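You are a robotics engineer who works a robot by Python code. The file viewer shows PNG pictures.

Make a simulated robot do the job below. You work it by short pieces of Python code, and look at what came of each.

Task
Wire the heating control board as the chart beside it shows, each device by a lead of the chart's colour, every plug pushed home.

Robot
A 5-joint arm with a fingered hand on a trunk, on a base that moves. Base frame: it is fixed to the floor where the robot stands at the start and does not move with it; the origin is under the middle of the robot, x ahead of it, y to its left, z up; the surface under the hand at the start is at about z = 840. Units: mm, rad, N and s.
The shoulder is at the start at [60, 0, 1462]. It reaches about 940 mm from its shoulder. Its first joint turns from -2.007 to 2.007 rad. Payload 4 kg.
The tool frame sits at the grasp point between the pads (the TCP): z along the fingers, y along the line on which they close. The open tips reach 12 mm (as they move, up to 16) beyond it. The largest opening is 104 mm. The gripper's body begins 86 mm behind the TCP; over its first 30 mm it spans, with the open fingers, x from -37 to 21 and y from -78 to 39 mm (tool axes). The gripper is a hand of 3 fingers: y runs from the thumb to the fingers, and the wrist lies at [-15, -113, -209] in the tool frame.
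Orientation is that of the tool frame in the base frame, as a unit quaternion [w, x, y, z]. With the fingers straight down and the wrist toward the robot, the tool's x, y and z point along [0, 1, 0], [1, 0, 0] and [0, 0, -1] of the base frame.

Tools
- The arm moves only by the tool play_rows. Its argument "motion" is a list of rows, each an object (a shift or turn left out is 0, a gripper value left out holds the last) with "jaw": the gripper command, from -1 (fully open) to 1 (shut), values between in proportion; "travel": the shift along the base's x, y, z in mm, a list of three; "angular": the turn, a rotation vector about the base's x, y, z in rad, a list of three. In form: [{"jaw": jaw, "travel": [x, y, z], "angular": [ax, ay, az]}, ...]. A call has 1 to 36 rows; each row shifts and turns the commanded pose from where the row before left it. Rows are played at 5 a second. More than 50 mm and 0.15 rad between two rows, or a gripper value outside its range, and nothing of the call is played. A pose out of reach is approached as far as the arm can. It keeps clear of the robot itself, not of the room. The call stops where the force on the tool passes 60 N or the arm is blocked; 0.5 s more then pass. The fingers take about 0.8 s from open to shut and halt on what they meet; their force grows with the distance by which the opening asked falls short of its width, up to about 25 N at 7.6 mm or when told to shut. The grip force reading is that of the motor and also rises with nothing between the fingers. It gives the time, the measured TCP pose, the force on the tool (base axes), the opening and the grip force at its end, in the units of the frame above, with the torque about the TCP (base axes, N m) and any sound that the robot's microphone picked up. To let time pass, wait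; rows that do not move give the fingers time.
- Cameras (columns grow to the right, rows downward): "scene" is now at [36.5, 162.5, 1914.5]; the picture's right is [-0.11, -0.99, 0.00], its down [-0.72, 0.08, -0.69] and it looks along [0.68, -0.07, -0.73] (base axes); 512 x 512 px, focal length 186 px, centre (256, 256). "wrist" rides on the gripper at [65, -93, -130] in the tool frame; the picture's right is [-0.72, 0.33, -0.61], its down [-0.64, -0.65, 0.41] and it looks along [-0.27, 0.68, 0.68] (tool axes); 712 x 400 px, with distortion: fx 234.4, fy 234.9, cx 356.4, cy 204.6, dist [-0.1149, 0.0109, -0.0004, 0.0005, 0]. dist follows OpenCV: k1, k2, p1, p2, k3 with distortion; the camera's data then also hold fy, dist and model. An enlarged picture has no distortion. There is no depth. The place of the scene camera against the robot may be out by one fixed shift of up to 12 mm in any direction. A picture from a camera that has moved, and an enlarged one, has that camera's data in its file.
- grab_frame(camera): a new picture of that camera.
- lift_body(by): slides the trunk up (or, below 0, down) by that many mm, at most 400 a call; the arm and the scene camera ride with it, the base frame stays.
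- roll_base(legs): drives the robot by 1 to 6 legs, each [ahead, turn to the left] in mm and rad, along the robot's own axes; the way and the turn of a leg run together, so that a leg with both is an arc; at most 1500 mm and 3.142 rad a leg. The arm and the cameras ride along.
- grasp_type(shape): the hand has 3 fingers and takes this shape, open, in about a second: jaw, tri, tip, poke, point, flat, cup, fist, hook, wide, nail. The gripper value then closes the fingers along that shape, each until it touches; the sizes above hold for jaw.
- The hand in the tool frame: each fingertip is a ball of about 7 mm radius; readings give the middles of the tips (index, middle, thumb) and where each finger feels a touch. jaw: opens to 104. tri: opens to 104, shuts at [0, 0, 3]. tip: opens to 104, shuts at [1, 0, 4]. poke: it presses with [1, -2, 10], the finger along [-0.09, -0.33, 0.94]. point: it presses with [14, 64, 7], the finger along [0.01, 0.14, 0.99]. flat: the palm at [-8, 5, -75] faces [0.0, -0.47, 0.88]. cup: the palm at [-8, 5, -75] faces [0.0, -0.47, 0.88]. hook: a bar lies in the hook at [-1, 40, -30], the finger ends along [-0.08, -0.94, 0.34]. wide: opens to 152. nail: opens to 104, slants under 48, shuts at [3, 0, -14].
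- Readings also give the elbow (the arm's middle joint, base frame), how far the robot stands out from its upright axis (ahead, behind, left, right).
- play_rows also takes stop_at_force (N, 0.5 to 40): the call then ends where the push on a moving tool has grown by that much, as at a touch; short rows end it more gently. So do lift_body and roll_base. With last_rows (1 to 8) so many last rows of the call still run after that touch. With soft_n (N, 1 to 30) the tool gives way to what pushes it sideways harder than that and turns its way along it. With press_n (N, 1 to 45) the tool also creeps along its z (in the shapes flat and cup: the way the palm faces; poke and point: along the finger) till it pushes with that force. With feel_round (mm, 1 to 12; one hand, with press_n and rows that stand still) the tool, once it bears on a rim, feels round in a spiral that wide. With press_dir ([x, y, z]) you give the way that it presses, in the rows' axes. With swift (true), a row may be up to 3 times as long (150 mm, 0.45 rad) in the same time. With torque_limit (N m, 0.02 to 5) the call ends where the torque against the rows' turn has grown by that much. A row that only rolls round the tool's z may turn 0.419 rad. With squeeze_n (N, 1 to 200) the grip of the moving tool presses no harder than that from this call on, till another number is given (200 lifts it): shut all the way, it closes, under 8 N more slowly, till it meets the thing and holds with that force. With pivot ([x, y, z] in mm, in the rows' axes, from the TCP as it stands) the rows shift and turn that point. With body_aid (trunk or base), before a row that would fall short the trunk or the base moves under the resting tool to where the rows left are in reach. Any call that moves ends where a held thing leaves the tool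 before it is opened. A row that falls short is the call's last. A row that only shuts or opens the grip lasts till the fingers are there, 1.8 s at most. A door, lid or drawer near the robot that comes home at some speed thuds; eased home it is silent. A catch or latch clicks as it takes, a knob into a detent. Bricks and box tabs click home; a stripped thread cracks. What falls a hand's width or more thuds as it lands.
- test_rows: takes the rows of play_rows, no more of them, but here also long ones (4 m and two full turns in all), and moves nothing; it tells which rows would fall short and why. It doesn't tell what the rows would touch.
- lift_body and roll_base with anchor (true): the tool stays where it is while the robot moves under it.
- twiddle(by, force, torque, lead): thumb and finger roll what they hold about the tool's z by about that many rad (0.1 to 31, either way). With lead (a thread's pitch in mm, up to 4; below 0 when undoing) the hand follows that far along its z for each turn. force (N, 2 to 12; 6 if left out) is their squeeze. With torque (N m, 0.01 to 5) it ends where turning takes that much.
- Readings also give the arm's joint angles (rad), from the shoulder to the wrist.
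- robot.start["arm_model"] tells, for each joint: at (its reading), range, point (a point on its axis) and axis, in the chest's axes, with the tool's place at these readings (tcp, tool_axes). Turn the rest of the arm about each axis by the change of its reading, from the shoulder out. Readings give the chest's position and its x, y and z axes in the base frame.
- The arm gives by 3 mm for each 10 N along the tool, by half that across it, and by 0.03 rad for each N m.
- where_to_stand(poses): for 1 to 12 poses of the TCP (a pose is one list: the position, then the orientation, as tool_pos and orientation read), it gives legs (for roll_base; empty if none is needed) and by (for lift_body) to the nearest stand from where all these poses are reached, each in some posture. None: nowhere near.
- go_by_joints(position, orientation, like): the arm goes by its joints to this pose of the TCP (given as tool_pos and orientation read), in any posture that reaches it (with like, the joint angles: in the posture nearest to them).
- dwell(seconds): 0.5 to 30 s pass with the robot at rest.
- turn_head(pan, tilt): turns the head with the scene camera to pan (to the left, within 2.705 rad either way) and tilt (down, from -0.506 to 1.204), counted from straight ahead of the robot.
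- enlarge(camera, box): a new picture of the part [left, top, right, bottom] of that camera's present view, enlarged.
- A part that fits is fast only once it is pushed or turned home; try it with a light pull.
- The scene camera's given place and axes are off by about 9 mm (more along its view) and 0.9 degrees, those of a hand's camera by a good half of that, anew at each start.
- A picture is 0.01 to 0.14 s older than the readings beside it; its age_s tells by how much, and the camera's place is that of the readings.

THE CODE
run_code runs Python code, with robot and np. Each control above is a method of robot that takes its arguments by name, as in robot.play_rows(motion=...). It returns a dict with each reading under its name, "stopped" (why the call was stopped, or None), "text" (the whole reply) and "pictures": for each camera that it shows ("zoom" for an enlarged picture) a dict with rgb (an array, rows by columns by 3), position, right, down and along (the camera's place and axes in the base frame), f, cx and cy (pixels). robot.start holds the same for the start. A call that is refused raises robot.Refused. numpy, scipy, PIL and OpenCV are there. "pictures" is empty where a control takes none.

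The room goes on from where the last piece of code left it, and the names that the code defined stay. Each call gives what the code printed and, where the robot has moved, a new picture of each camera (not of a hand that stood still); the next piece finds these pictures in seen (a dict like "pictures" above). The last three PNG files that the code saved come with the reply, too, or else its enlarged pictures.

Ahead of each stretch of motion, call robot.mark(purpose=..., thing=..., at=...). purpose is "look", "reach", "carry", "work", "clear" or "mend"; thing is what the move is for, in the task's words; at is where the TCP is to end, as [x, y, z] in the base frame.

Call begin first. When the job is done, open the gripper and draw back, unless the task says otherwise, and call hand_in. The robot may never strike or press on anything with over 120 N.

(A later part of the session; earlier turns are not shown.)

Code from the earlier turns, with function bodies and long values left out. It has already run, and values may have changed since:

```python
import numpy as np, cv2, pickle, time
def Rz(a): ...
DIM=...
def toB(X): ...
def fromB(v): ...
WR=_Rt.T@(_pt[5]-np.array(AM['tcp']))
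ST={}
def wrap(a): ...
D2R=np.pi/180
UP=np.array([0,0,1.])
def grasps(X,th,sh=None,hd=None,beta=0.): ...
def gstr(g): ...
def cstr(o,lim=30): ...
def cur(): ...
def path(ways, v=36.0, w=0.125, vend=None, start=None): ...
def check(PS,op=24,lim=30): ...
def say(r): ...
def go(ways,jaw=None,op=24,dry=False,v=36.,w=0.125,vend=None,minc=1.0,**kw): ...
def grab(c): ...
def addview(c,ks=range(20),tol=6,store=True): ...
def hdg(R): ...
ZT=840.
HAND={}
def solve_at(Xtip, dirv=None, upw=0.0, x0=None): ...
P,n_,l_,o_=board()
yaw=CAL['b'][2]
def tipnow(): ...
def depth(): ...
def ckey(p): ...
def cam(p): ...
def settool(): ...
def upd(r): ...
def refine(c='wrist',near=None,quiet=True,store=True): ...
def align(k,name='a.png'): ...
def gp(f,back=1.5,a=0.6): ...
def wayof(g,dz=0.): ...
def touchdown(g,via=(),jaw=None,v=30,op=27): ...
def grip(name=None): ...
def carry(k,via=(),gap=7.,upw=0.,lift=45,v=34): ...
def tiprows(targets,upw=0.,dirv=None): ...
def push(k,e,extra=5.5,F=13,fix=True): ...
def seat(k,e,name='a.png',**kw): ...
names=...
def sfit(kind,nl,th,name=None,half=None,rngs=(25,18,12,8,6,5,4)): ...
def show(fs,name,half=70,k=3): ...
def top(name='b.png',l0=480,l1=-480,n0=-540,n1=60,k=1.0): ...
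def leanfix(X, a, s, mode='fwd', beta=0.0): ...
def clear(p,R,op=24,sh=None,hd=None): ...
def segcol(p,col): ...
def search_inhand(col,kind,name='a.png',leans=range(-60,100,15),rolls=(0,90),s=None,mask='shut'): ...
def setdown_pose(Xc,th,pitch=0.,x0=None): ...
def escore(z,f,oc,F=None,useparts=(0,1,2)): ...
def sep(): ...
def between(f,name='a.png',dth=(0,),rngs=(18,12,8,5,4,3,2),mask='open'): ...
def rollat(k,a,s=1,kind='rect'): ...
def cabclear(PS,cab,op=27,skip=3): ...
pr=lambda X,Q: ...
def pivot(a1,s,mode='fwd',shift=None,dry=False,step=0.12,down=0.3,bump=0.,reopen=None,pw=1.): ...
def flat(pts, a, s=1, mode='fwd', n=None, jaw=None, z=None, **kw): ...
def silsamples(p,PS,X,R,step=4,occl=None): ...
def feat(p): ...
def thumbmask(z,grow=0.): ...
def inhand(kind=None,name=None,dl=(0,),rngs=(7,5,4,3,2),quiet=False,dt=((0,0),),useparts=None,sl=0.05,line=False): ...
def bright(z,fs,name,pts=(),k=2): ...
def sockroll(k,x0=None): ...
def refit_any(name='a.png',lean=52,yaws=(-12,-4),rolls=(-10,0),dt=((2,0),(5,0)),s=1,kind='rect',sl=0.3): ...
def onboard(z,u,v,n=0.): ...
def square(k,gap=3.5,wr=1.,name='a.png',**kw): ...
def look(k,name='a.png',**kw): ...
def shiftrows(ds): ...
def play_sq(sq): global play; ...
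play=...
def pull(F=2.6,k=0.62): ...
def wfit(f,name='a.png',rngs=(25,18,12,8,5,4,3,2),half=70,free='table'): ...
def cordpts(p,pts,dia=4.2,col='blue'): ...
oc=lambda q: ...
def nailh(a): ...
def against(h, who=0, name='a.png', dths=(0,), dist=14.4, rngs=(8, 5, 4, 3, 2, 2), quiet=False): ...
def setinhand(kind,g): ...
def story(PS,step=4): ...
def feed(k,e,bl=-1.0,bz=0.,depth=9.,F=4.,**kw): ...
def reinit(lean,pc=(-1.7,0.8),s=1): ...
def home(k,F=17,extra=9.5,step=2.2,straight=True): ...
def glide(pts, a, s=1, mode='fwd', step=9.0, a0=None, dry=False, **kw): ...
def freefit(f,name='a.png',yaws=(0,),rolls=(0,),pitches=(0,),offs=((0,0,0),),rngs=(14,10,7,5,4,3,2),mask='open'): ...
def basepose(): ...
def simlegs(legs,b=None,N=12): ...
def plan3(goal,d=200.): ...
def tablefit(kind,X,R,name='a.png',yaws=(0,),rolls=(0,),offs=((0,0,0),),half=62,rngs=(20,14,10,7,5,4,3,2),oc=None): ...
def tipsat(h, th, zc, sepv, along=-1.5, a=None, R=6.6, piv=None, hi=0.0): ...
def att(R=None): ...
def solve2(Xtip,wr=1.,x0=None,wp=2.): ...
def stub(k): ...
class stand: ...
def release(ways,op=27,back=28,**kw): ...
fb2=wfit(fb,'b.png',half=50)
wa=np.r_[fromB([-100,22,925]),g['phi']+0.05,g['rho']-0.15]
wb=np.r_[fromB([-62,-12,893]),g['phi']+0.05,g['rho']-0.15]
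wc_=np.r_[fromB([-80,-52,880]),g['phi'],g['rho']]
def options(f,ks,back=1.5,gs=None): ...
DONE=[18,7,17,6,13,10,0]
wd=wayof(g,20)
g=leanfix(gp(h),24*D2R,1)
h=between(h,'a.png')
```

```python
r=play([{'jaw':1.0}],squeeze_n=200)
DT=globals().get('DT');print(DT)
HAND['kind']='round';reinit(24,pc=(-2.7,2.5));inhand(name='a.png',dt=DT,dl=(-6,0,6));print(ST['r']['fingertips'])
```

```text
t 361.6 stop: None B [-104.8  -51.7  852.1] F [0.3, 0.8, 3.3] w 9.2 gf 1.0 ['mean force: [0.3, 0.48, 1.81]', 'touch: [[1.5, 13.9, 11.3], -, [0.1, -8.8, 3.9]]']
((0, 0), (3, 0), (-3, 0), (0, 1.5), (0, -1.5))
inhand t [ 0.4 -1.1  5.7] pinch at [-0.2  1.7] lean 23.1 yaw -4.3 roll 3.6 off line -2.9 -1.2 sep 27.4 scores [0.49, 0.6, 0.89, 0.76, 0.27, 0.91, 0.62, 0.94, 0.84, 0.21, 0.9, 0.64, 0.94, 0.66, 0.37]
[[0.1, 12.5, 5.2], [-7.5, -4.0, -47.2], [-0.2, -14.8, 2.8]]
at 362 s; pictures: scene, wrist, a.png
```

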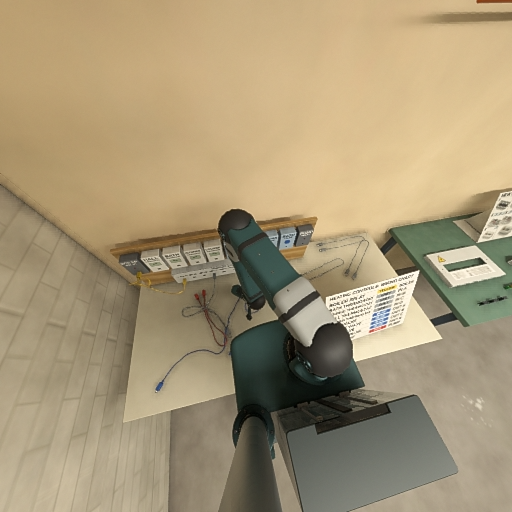

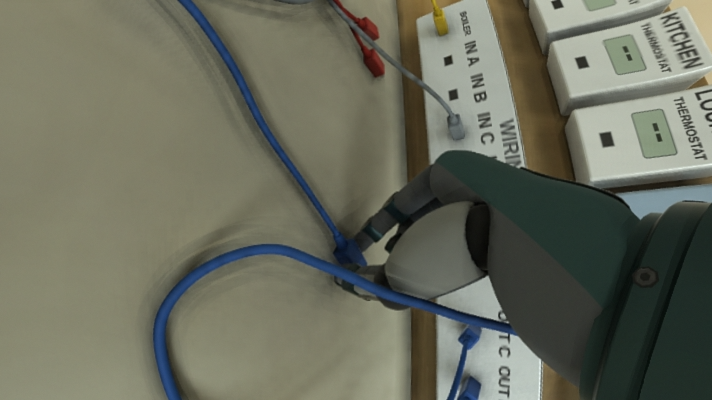

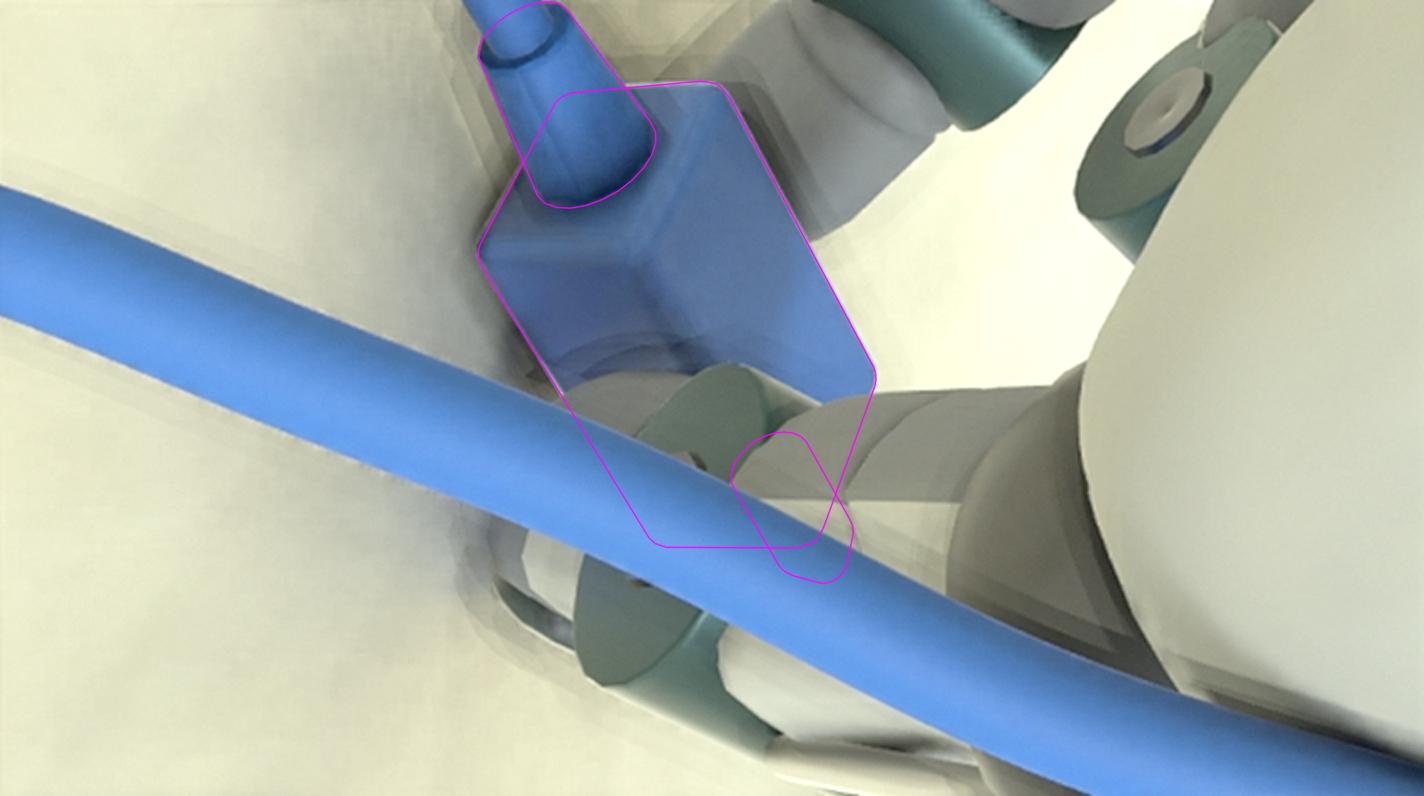

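```python
r=play([{'jaw':1.0},{}])
reinit(24,pc=(-1,1.7));inhand(name='a.png',dt=DT,dl=(-6,0,6));print(ST['r']['fingertips'])
```

```text
t 362.5 stop: None B [-105.   -51.9  851.9] F [0.5, 1.0, 3.3] w 5.7 gf 25.3 ['mean force: [0.42, 0.68, 2.59]', 'touch: [[0.5, 6.7, 5.2], -, [0.1, -7.5, 3.0]]']
inhand t [ 0.3 -1.3  5.3] pinch at [-0.6  1.3] lean 22.9 yaw -2.6 roll 6.3 off line -2.6 1.1 sep 22.9 scores [0.96, 0.8, 0.62, 0.98, 0.28, 0.98, 0.73, 0.96, 0.98, 0.37, 0.98, 0.85, 0.94, 0.94, 0.98]
[[0.8, 10.1, 4.8], [-7.9, -3.7, -53.9], [0.0, -12.7, 2.9]]
at 363 s; pictures: scene, wrist, a.png
```

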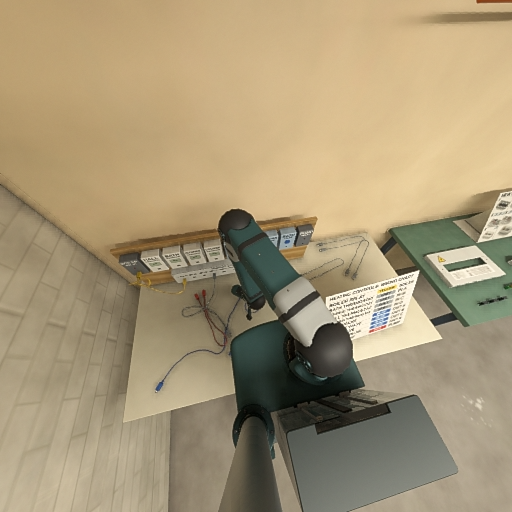

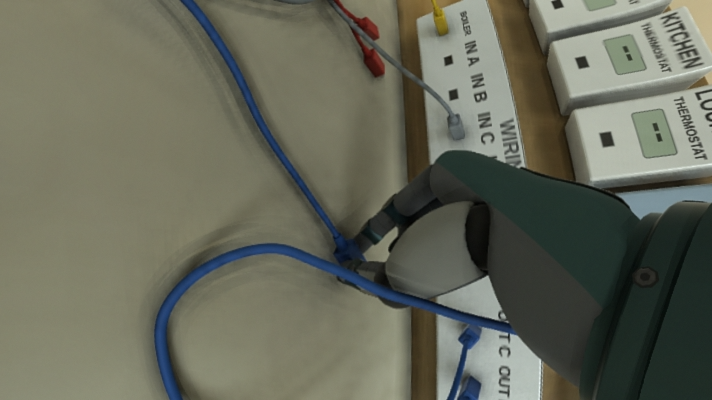

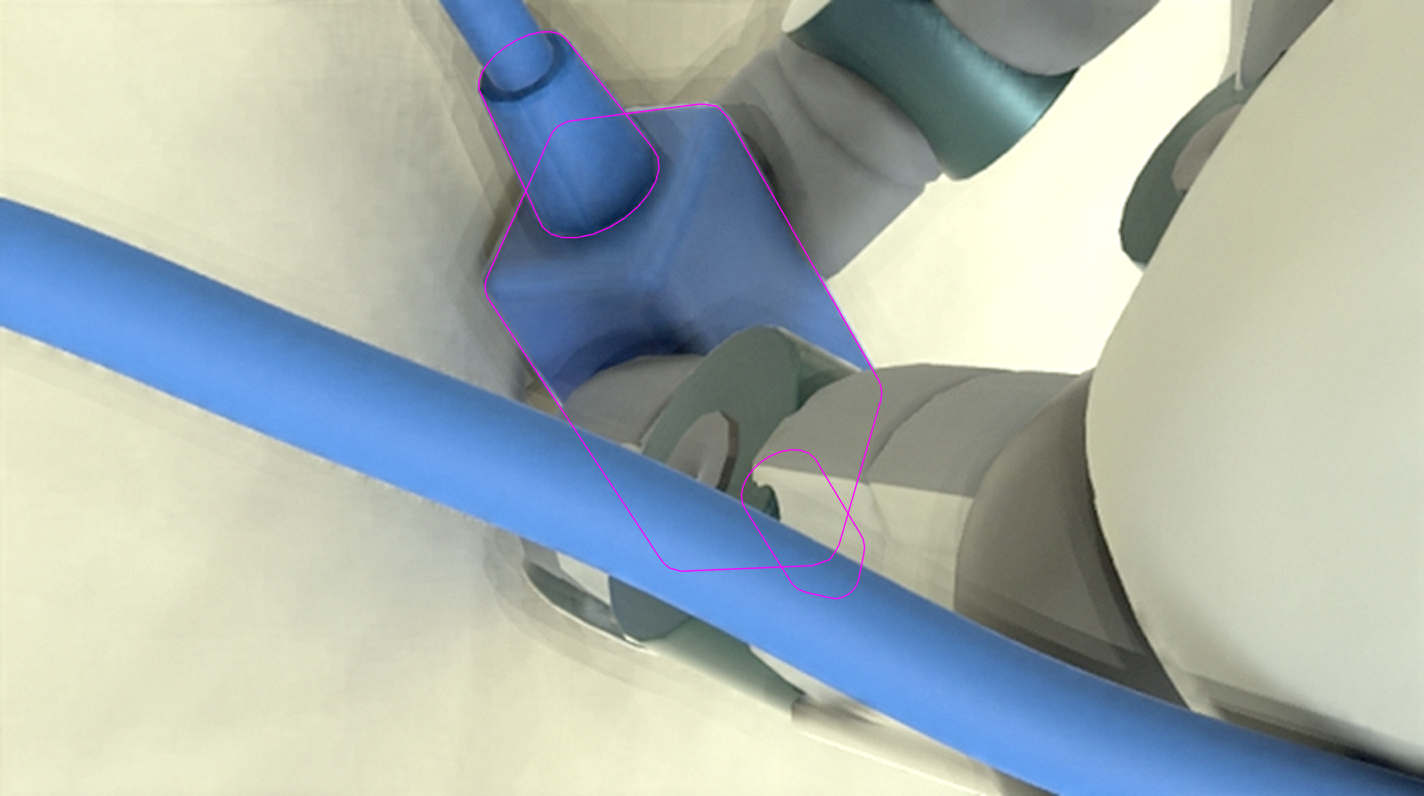

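```python
robot.mark(purpose='carry',thing='blue plug to OUT A',at=[float(x) for x in P[15]-n_*30])
say(upd(robot.lift_body(by=43)))
print(np.round(toB(ST['sh']),1))
x,R=solve_at(P[15]-n_*7);print(np.round(x[3:],2),cstr(clear(x[:3],R,14)))
r=carry(15,lift=0)
e=look(15,dt=DT)
```

```text
t 363.6 stop: None B [-105.9  -53.6  895.9] F [-0.1, 0.5, -0.3] w 4.2 gf 11.0 ['touch: [[1.1, 6.8, 5.6], -, [0.0, -8.4, 3.0]]']
[-458.5 -188.  1381.1]
[ 1.25 -1.39] dev 30 hand; wc 23 mid
rows 12 | dev 30 hand@12; wc 23 mid@12
t 366.4 stop: None B [-33.  -20.1 918.6] F [0.1, 0.4, 0.3] w 4.2 gf 11.1 ['touch: [[0.4, 5.9, 4.9], -, [0.1, -8.5, 5.1]]']
   miss [-0.6  0.5 -0.6] [ 5. -1. -6.]
wrist refined by [0, 1, 2, 16] [-0.  -1.  -0.3] [ 0.8 -0.8  4. ] res 1.42
inhand t [ 0.1 -2.4  6. ] pinch at [-0.9  1.7] lean 20.9 yaw -2.6 roll 5.5 off line -3.7 1.2 sep 25.1 scores [0.87, 0.81, 0.86, 0.83, 0.87]
tip-socket n,l,z [-7.14 -1.58  0.64] | yaw,pitch,roll [  0.9   1.8 -37. ]
at 366 s; pictures: scene, wrist, a.png
```

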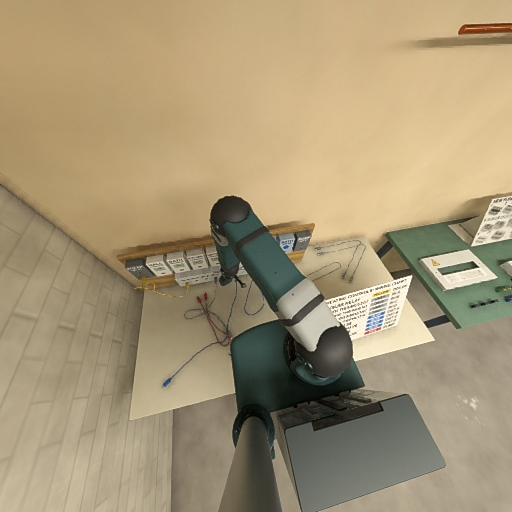

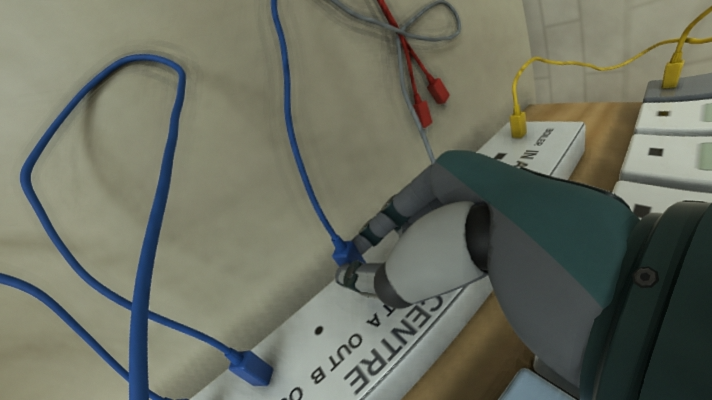

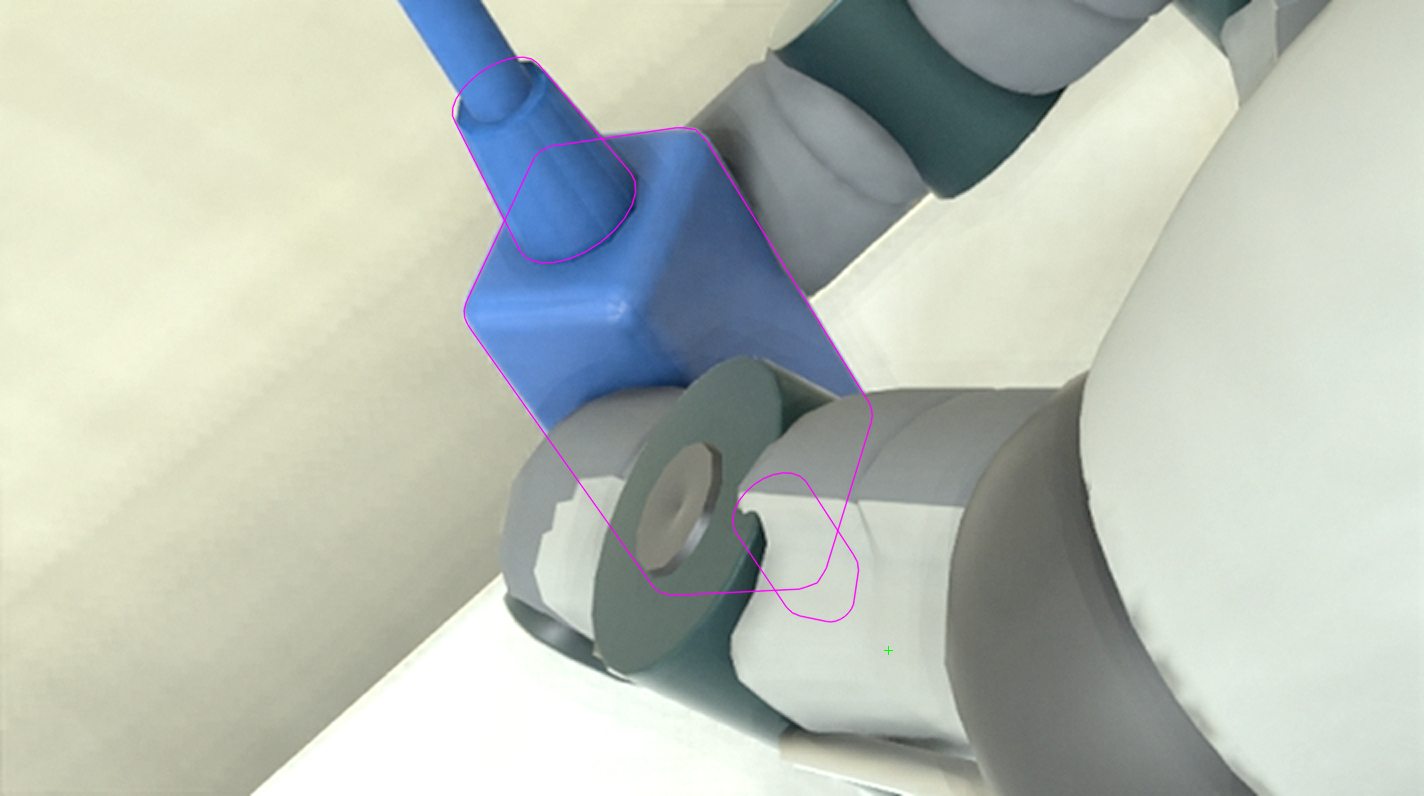

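```python
_addview0=globals().get('_addview0',addview)
def addview(c,ks=None,tol=6,store=False):
    return _addview0(c,[k for k in range(20) if k not in DONE] if ks is None else ks,tol,False)
e=look(15,dt=DT)
```

```text
wrist refined by [1, 2, 16] [-0.5 -0.5  0.1] [-0.8 -1.2  1.5] res 0.10
inhand t [ 0.1 -2.4  6. ] pinch at [-0.9  1.7] lean 20.9 yaw -2.7 roll 5.5 off line -3.7 1.1 sep 25.1 scores [0.87, 0.8, 0.74, 0.87, 0.87]
tip-socket n,l,z [-7.47 -1.5   1.02] | yaw,pitch,roll [  0.7   1.9 -37. ]
at 366 s; pictures: a.png
```

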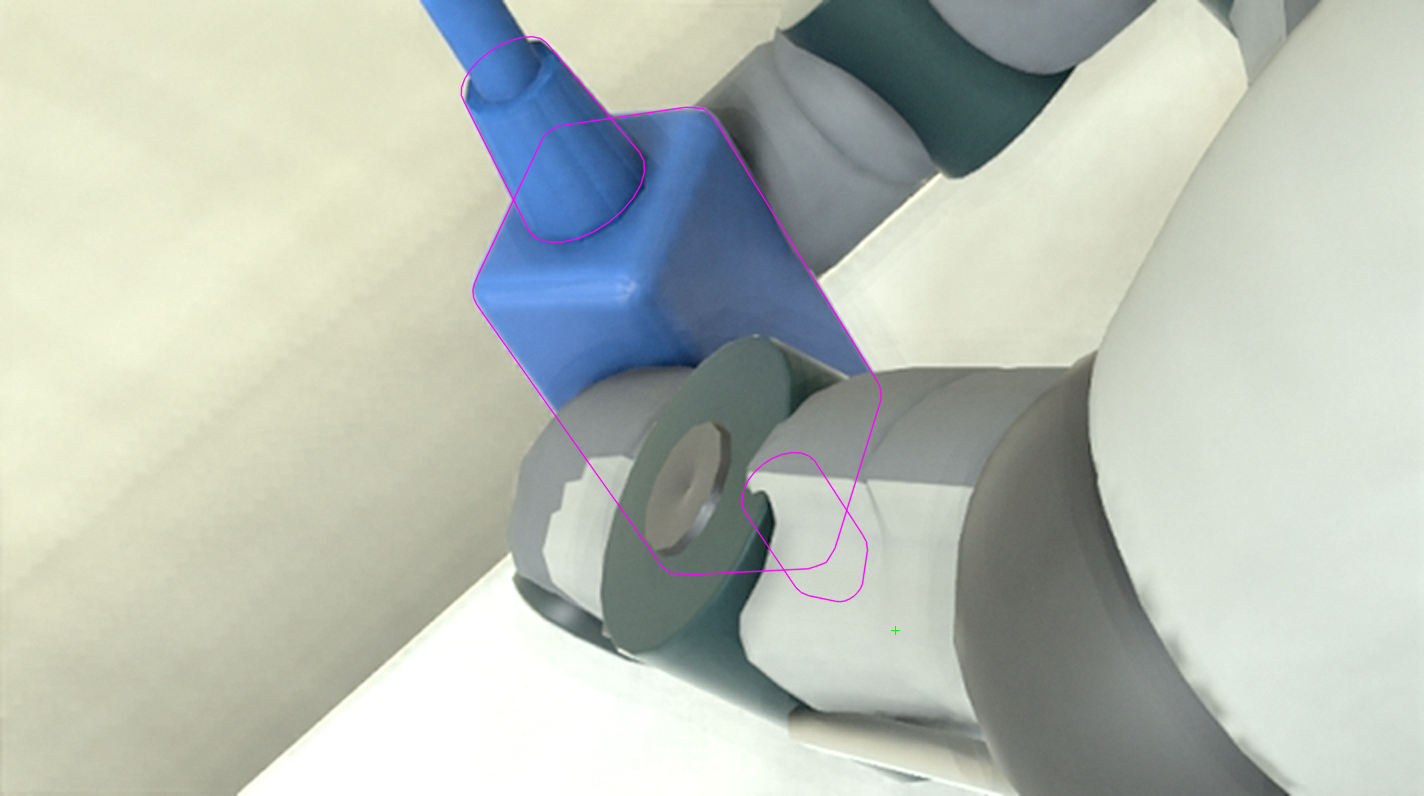

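```python
def insert(k,e,bl=-0.7,bz=0.,**kw):
    rd=HAND['kind']=='round';r=feed(k,e,bl,bz,depth=5.5 if rd else 9.);e=look(k,**kw)
    if 'snap' not in r['text']:
        if e@n_<(3 if rd else 4): print('NOT ENTERED');return e
        r=home(k,F=14 if rd else 17,extra=7. if rd else 9.5);e=look(k,**kw)
    if 'snap' in r['text'] or 'click' in r['text']:
        robot.mark(purpose='work',thing='check the plug in %s with a light pull'%names[k],at=[float(x) for x in ST['p']-n_*6]);pull();e=look(k,**kw);print('SNAPPED')
    return e
e=insert(15,e)
```

```text
t 367.7 stop: None B [-22.  -22.1 920.1] F [-2.2, -1.0, 2.3] w 4.0 gf 20.8 ['touch: [[4.4, 4.7, 5.2], -, [2.1, -10.4, 3.6]]']
wrist refined by [1, 3, 11, 16] [-1.  -1.4  0.4] [0.2 0.2 0.5] res 0.37
inhand t [ 2.2 -2.9  4.9] pinch at [-1.3  1. ] lean 19.6 yaw 2.9 roll 5.0 off line -2.1 0.0 sep 24.5 scores [0.79]
tip-socket n,l,z [ 1.48 -0.43  0.93] | yaw,pitch,roll [  5.5  -0.1 -36.7]
NOT ENTERED
at 368 s; pictures: scene, wrist, a.png
```

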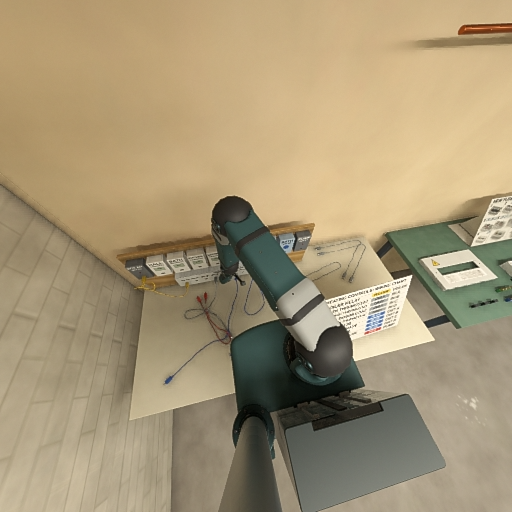

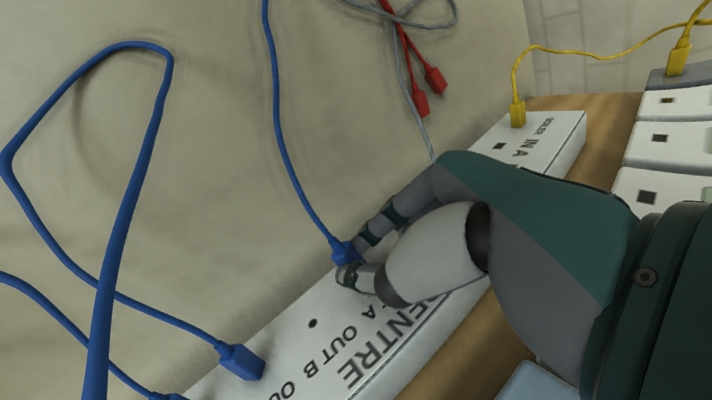

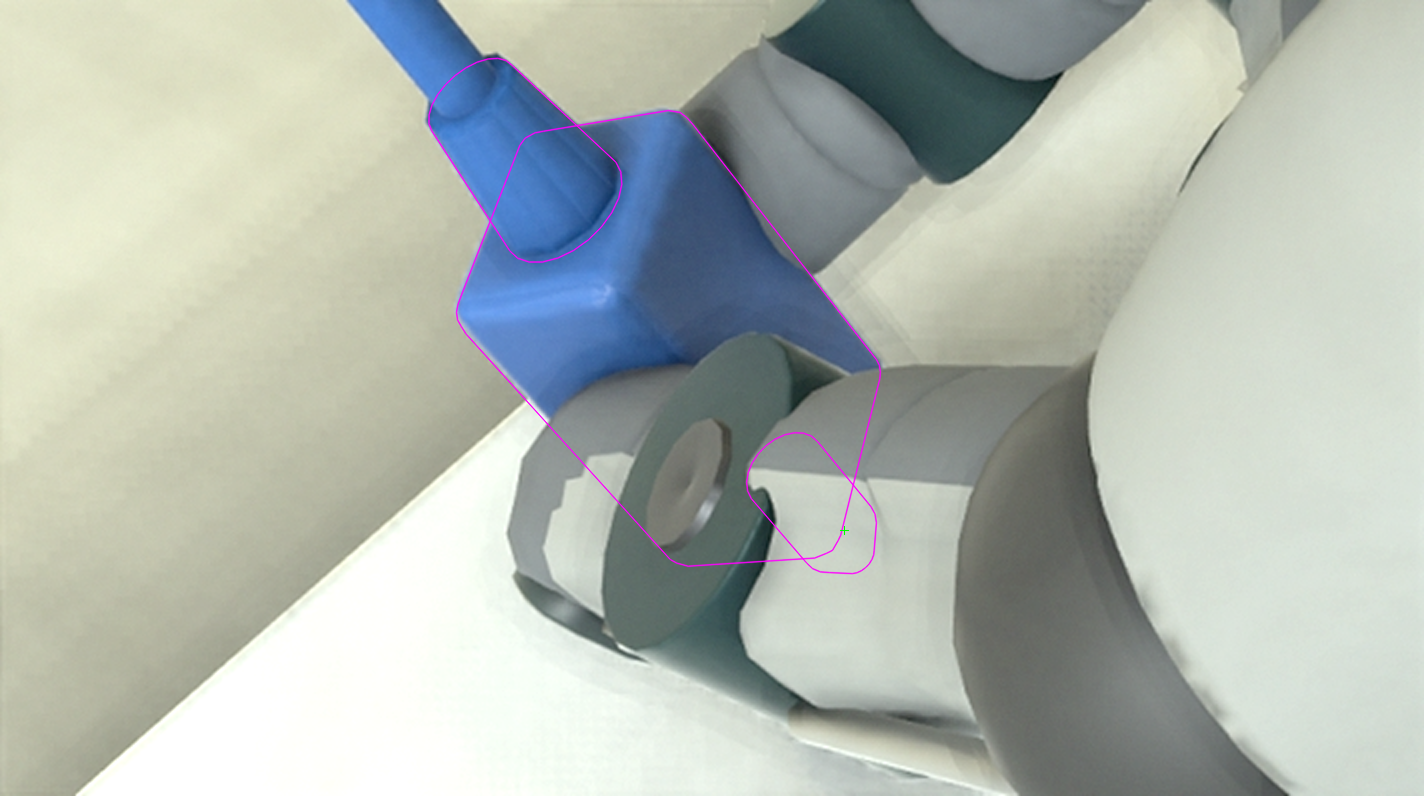

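```python
print(ST['r']['fingertips'],ST['r'].get('torque'),[k for k in ST['r'].keys()])
lat=l_*0.8+UP*1.2
r=play(shiftrows([lat,lat+n_*1.5,lat+n_*3,lat+n_*4.5]),stop_at_force=4)
e=look(15,dt=DT);print(ST['r']['fingertips'])
```

```text
[[4.4, 9.1, 4.2], [-8.4, -1.6, -58.8], [1.7, -15.2, 2.9]] [0.01, -0.07, -0.01] ['stopped', 'text', 'time_s', 'tool_pos', 'orientation', 'contact_force', 'torque', 'grip_width', 'gripper_force', 'shape', 'fingertips', 'touch', 'joint angles', 'elbow', "joints allow a turn about the tool's z of", 'trunk travel left (down, up)', 'robot x, y, heading', 'stands out', 'chest position', 'chest axes', 'head pan, tilt', 'pictures']
t 369.4 stop: stopped in row 4: the force on the tool changed by as much as was asked; the commanded pose now lies on the row's line, as far along as the tool got B [-22.4 -20.2 919.4] F [-2.5, -0.7, -0.3] w 2.7 gf 25.5 ['touch: [[0.9, 5.0, 5.0], -, [-0.3, -10.6, 4.2]]']
wrist refined by [1, 2, 3, 11, 16] [-1.1 -0.8  0.3] [ 0.8 -1.   1. ] res 0.22
inhand t [ 0.2 -2.7  6.3] pinch at [-1.  2.] lean 18.4 yaw -1.0 roll 6.3 off line -2.3 0.2 sep 23.6 scores [0.82, 0.8, 0.52, 0.82, 0.72]
tip-socket n,l,z [ 4.69 -0.36  2.23] | yaw,pitch,roll [  2.9   3.1 -37.9]
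[[1.1, 9.1, 5.2], [-8.0, -2.2, -58.1], [-0.2, -14.4, 3.0]]
at 369 s; pictures: scene, wrist, a.png
```

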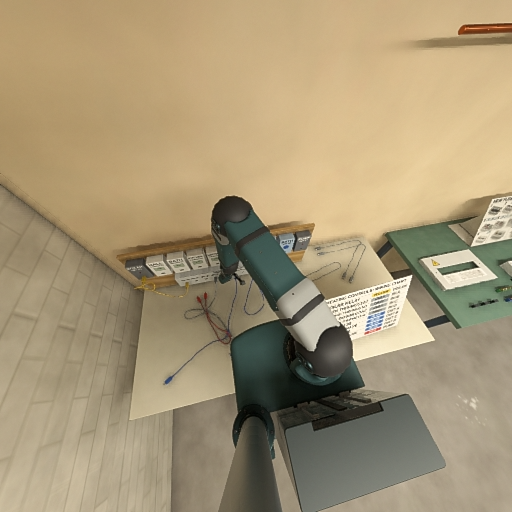

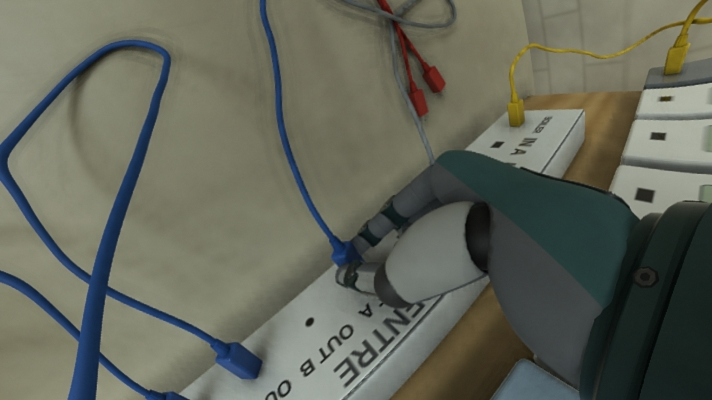

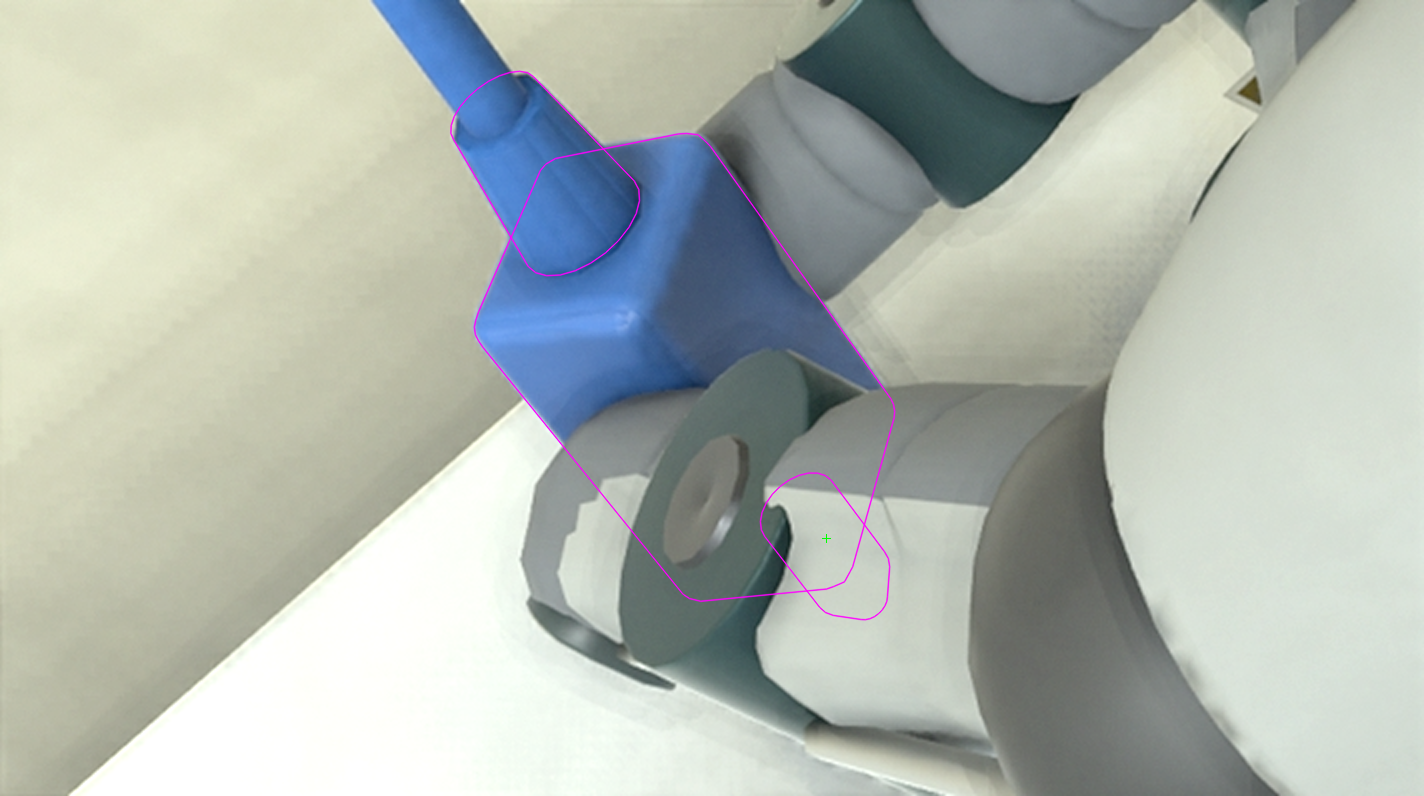

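```python
def finish(k,**kw):
    rd=HAND['kind']=='round';r=home(k,F=14 if rd else 17,extra=7. if rd else 9.5);e=look(k,**kw)
    if 'snap' in r['text'] or 'click' in r['text']:
        robot.mark(purpose='work',thing='check the plug in %s with a light pull'%names[k],at=[float(x) for x in ST['p']-n_*6]);pull();e=look(k,**kw);print('SNAPPED')
    return e
e=finish(15,dt=DT)
```

```text
t 371.1 stop: None B [-13.  -19.2 921.3] F [-12.5, 0.5, -2.5] w 2.7 gf 25.2 ['touch: [[2.3, 5.3, 5.3], -, [2.0, -8.6, 3.2]]', 'heard: snap']
wrist refined by [1, 3, 11, 16] [-0.3 -1.5 -0.1] [ 0.4  0.2 -1. ] res 0.17
inhand t [ 2.6 -2.4  5.2] pinch at [-0.   2.1] lean 19.6 yaw -4.7 roll 6.4 off line -2.5 0.3 sep 22.7 scores [0.78, 0.46, 0.89, 0.83, 0.47]
tip-socket n,l,z [ 9.24 -0.86  2.89] | yaw,pitch,roll [ -1.5   3.4 -38.1]
t 372.0 stop: None B [-16.4 -19.3 920.5] F [3.2, -2.3, -2.0] w 2.4 gf 24.6 ['mean force: [1.8, -1.82, -3.09]', 'touch: [[1.2, 5.8, 5.2], -, [0.0, -9.3, 3.0]]']
wrist refined by [1, 3, 11, 16] [-0.4 -0.7  0.1] [-0.1 -1.2  1.6] res 0.16
inhand t [ 0.9 -2.9  5.5] pinch at [-0.2  1.7] lean 20.7 yaw -4.7 roll 6.9 off line -6.6 1.3 sep 24.3 scores [0.8, 0.8, 0.47, 0.81, 0.68]
tip-socket n,l,z [ 8.87 -0.91  3.32] | yaw,pitch,roll [ -1.7   3.  -38.4]
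SNAPPED
at 372 s; pictures: scene, wrist, a.png
```

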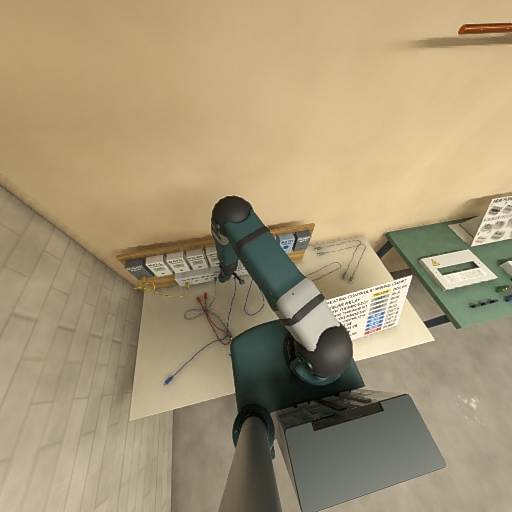

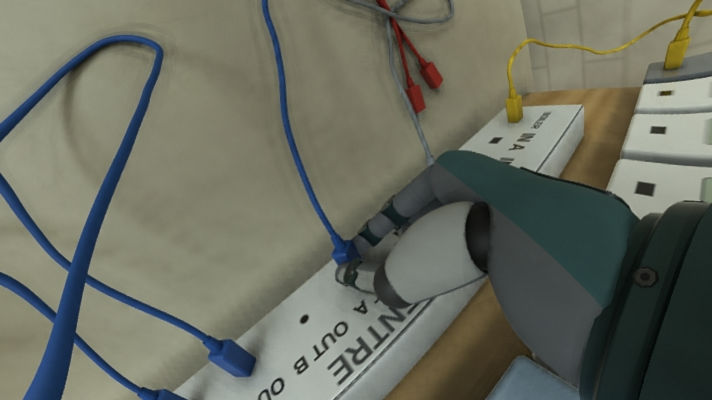

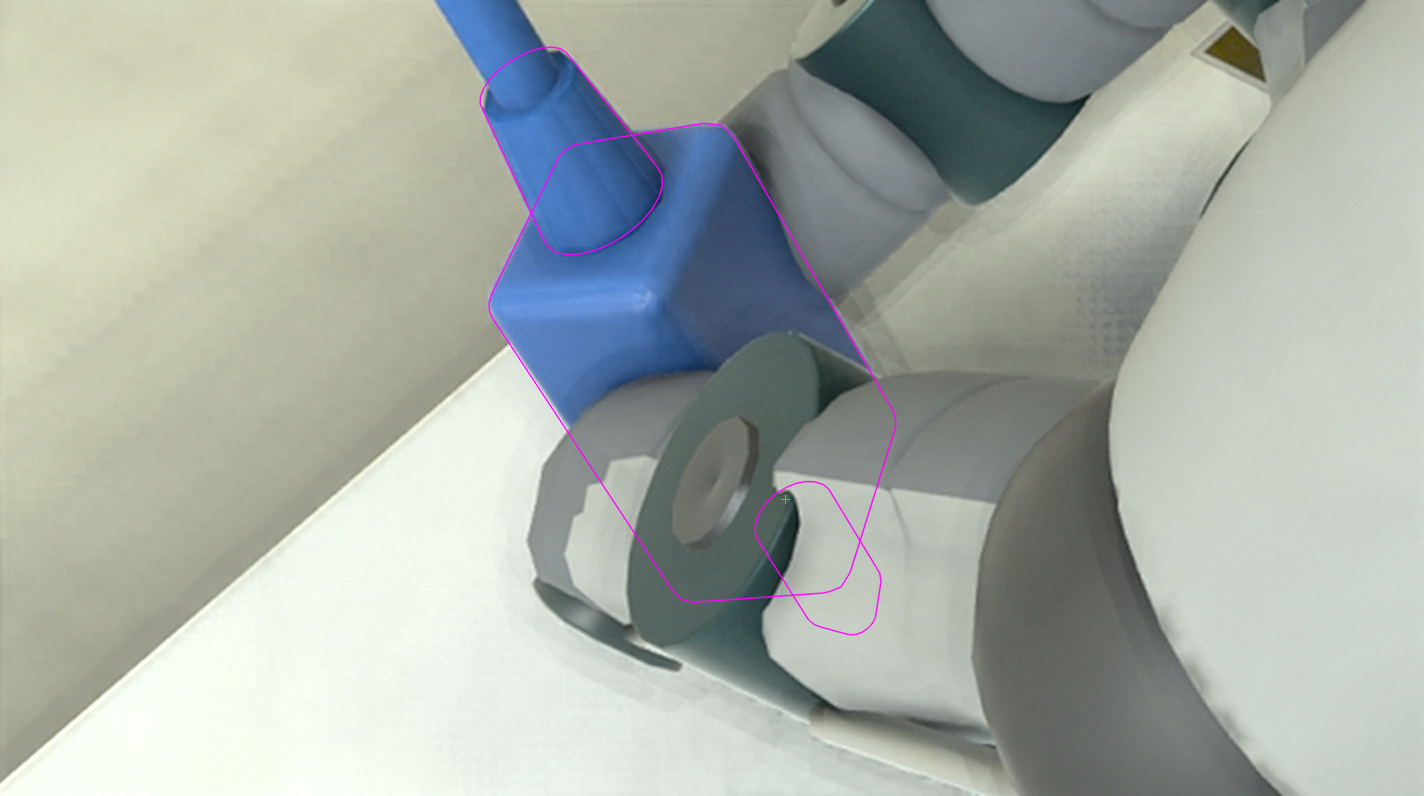

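```python
DONE.append(15)
print('cam',np.round(toB(cam(ST['wf'])[0])),'wrist',np.round(toB(ST['p']+ST['R']@WR)))
pts=[(47,385),(65,320),(85,250),(120,170),(150,100),(155,55),(110,42),(50,90),(8,140)]
print(np.round(toB(cordpts(ST['wf'],pts))))
refine('scene');im=top('b.png',l0=480,l1=-380,n0=-520,n1=60,k=1.5)
fa=sfit('round',(-415,322),140);show([fa],'a.png')
```

```text
cam [-123.  -50. 1047.] wrist [ -78.  -14. 1151.]
[[-107. -100. 1003.]
 [-113.  -96.  993.]
 [-119.  -97.  971.]
 [-133.  -85.  941.]
 [-159.  -67.  893.]
 [-189.  -47.  854.]
 [-217.  -70.  841.]
 [-205. -115.  853.]
 [-215. -178.  794.]]
scene refined by [1, 2, 3, 4, 9, 11, 12, 16] [-0.1  0.2 -0.1] [0.  0.1 0. ] res 0.11
round [-413.8  326.1] heading 121.4 good 0.77
at 372 s; pictures: b.png, a.png
```

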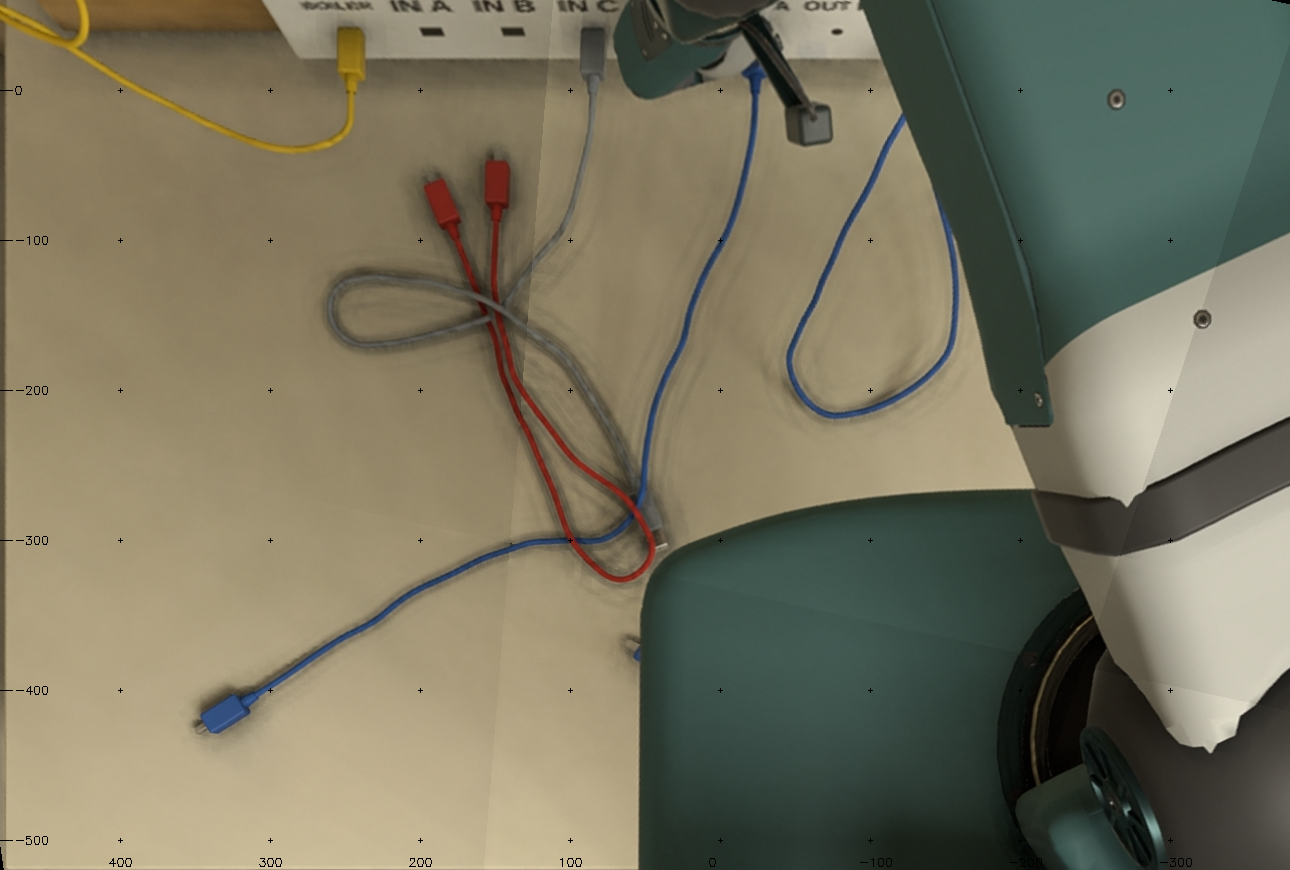

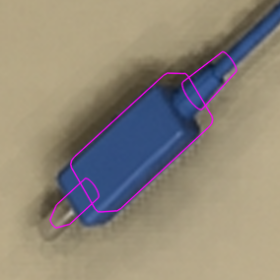

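```python
cab=fromB(np.array([[-38,-126,1046],[-85,-112,1025],[-110,-98,998],[-133,-85,941],[-159,-67,893],[-189,-47,854],[-217,-70,842]],float))
fa['X']=fromB([-415.5,329,ZT+6.4]);fa['R']=Rz(yaw+121.5*D2R)
options(fa,[8],gs=[leanfix(gp(fa),a*D2R,-1) for a in (35,42,48,55)])
print([gstr(g) for g in grasps(gp(fa),hdg(fa['R']))])
```

```text
(R fwd a=35 m=0.54) hd 134 pick: tips 4 tip phi,rho [0.71 0.86]
      BATH VALVE [1.07 1.61] roll 33 dev 8 tip {}
(R fwd a=42 m=0.54) hd 129 pick: tips 4 tip phi,rho [0.64 0.98]
      BATH VALVE [0.97 1.69] roll 34 dev 8 tip; joint 22 [ 0.31  0.81  2.35 -0.61  1.69] {}
(R fwd a=48 m=0.54) hd 126 pick: tips 4 tip phi,rho [0.56 1.07]
      BATH VALVE [0.9  1.77] roll 35 dev 8 tip; joint 19 [ 0.3   0.85  2.37 -0.75  1.77] {}
(R fwd a=55 m=0.54) hd 123 pick: tips 4 tip; table 11 mid phi,rho [0.48 1.17]
      BATH VALVE [0.81 1.87] roll 37 dev 8 tip; joint 18 [ 0.3   0.91  2.39 -0.91  1.87] {}
['(R fwd a=61 m=0.54)']
at 372 s; pictures: none, as the robot has not moved
```

```python
g=leanfix(gp(fa),44*D2R,-1)
c=cur()
w1=np.r_[fromB([-105,55,990]),1.15,-0.95]
w2=np.r_[fromB([-270,220,975]),0.85,0.2]
w3=wayof(g,32)
b=c.copy();b[:3]+=-ST['R'][:,2]*28
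PS=path([b,w1,w2,w3]);check(PS,27);print(cabclear(PS,cab,skip=0),cabclear(PS,stub(13)),cabclear(PS,stub(15),skip=4))
robot.mark(purpose='reach',thing='other plug of the second blue lead',at=[float(x) for x in g['p']])
r=release([w1,w2,w3],op=27,vend=4)
h=between(fa,'a.png',dth=(-8,0,8))
```

```text
rows 20 | dev 19 hand@1; wc 12 mid@1
(np.float64(50.1), 'cam', 0) (np.float64(53.5), 'tip', 3) (np.float64(83.9), 'tip', 4)
rows 21 | dev 18 hand@1; wc 12 mid@1
t 378.9 stop: None B [-414.9  326.5  885.4] F [0.1, -1.1, 0.7] w 28.6 gf 0.0 []
   miss [-2.   1.3  0.8]
numpy/_core/fromnumeric.py:3860: RuntimeWarning: Mean of empty slice.
  return _methods._mean(a, axis=axis, dtype=dtype,
numpy/_core/_methods.py:144: RuntimeWarning: invalid value encountered in scalar divide
  ret = ret.dtype.type(ret / rcount)
between: t [-26.    1.5  30.2] along -0.5 yaw 6.1 heading 122.2 scores [0.6, 0.6, 0]
at 379 s; pictures: scene, wrist, a.png
```

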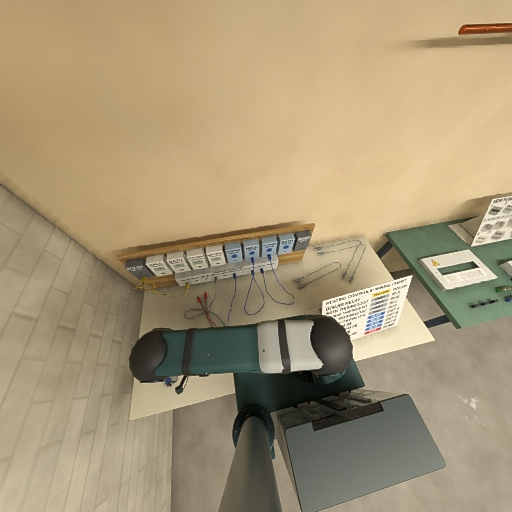

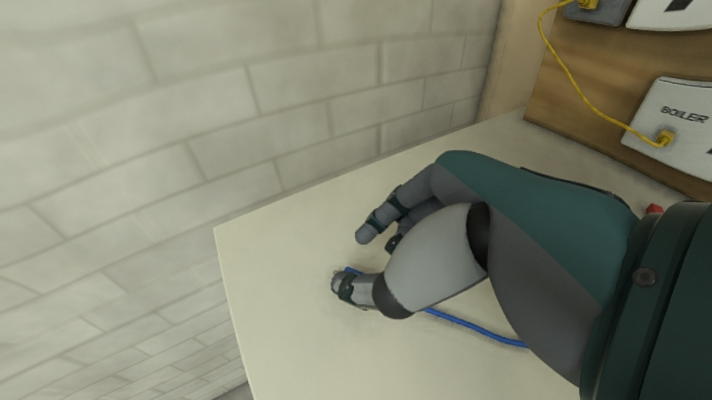

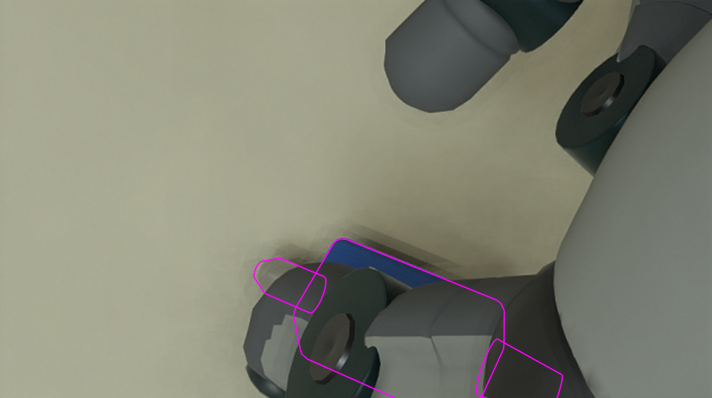

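```python
g=leanfix(gp(h),44*D2R,-1)
r=touchdown(g,v=16)
h=between(h,'a.png',dth=(-5,0,5))
```

```text
rows 5 | tips 6 tip@5; table 19 thb@5
t 380.4 stop: None B [-411.6  324.9  854. ] F [-0.6, 0.4, 0.1] w 28.6 gf 0.0 []
   miss [ 1.3 -0.5 -1.2] [ 1. -4.  2.]
t 381.7 stop: stopped in row 4: the force on the tool changed by as much as was asked; the commanded pose now lies on the row's line, as far along as the tool got B [-412.4  325.6  852.2] F [0.8, -0.1, 0.9] w 28.7 gf 0.1 ['touch: [[-5.1, 21.8, 11.4], -, [-4.8, -22.9, 11.5]]']
between: t [-0.8  0.5  7.5] along 1.9 yaw 5.8 heading 122.4 scores [0.82, 0.82, 0.82]
at 382 s; pictures: scene, wrist, a.png
```

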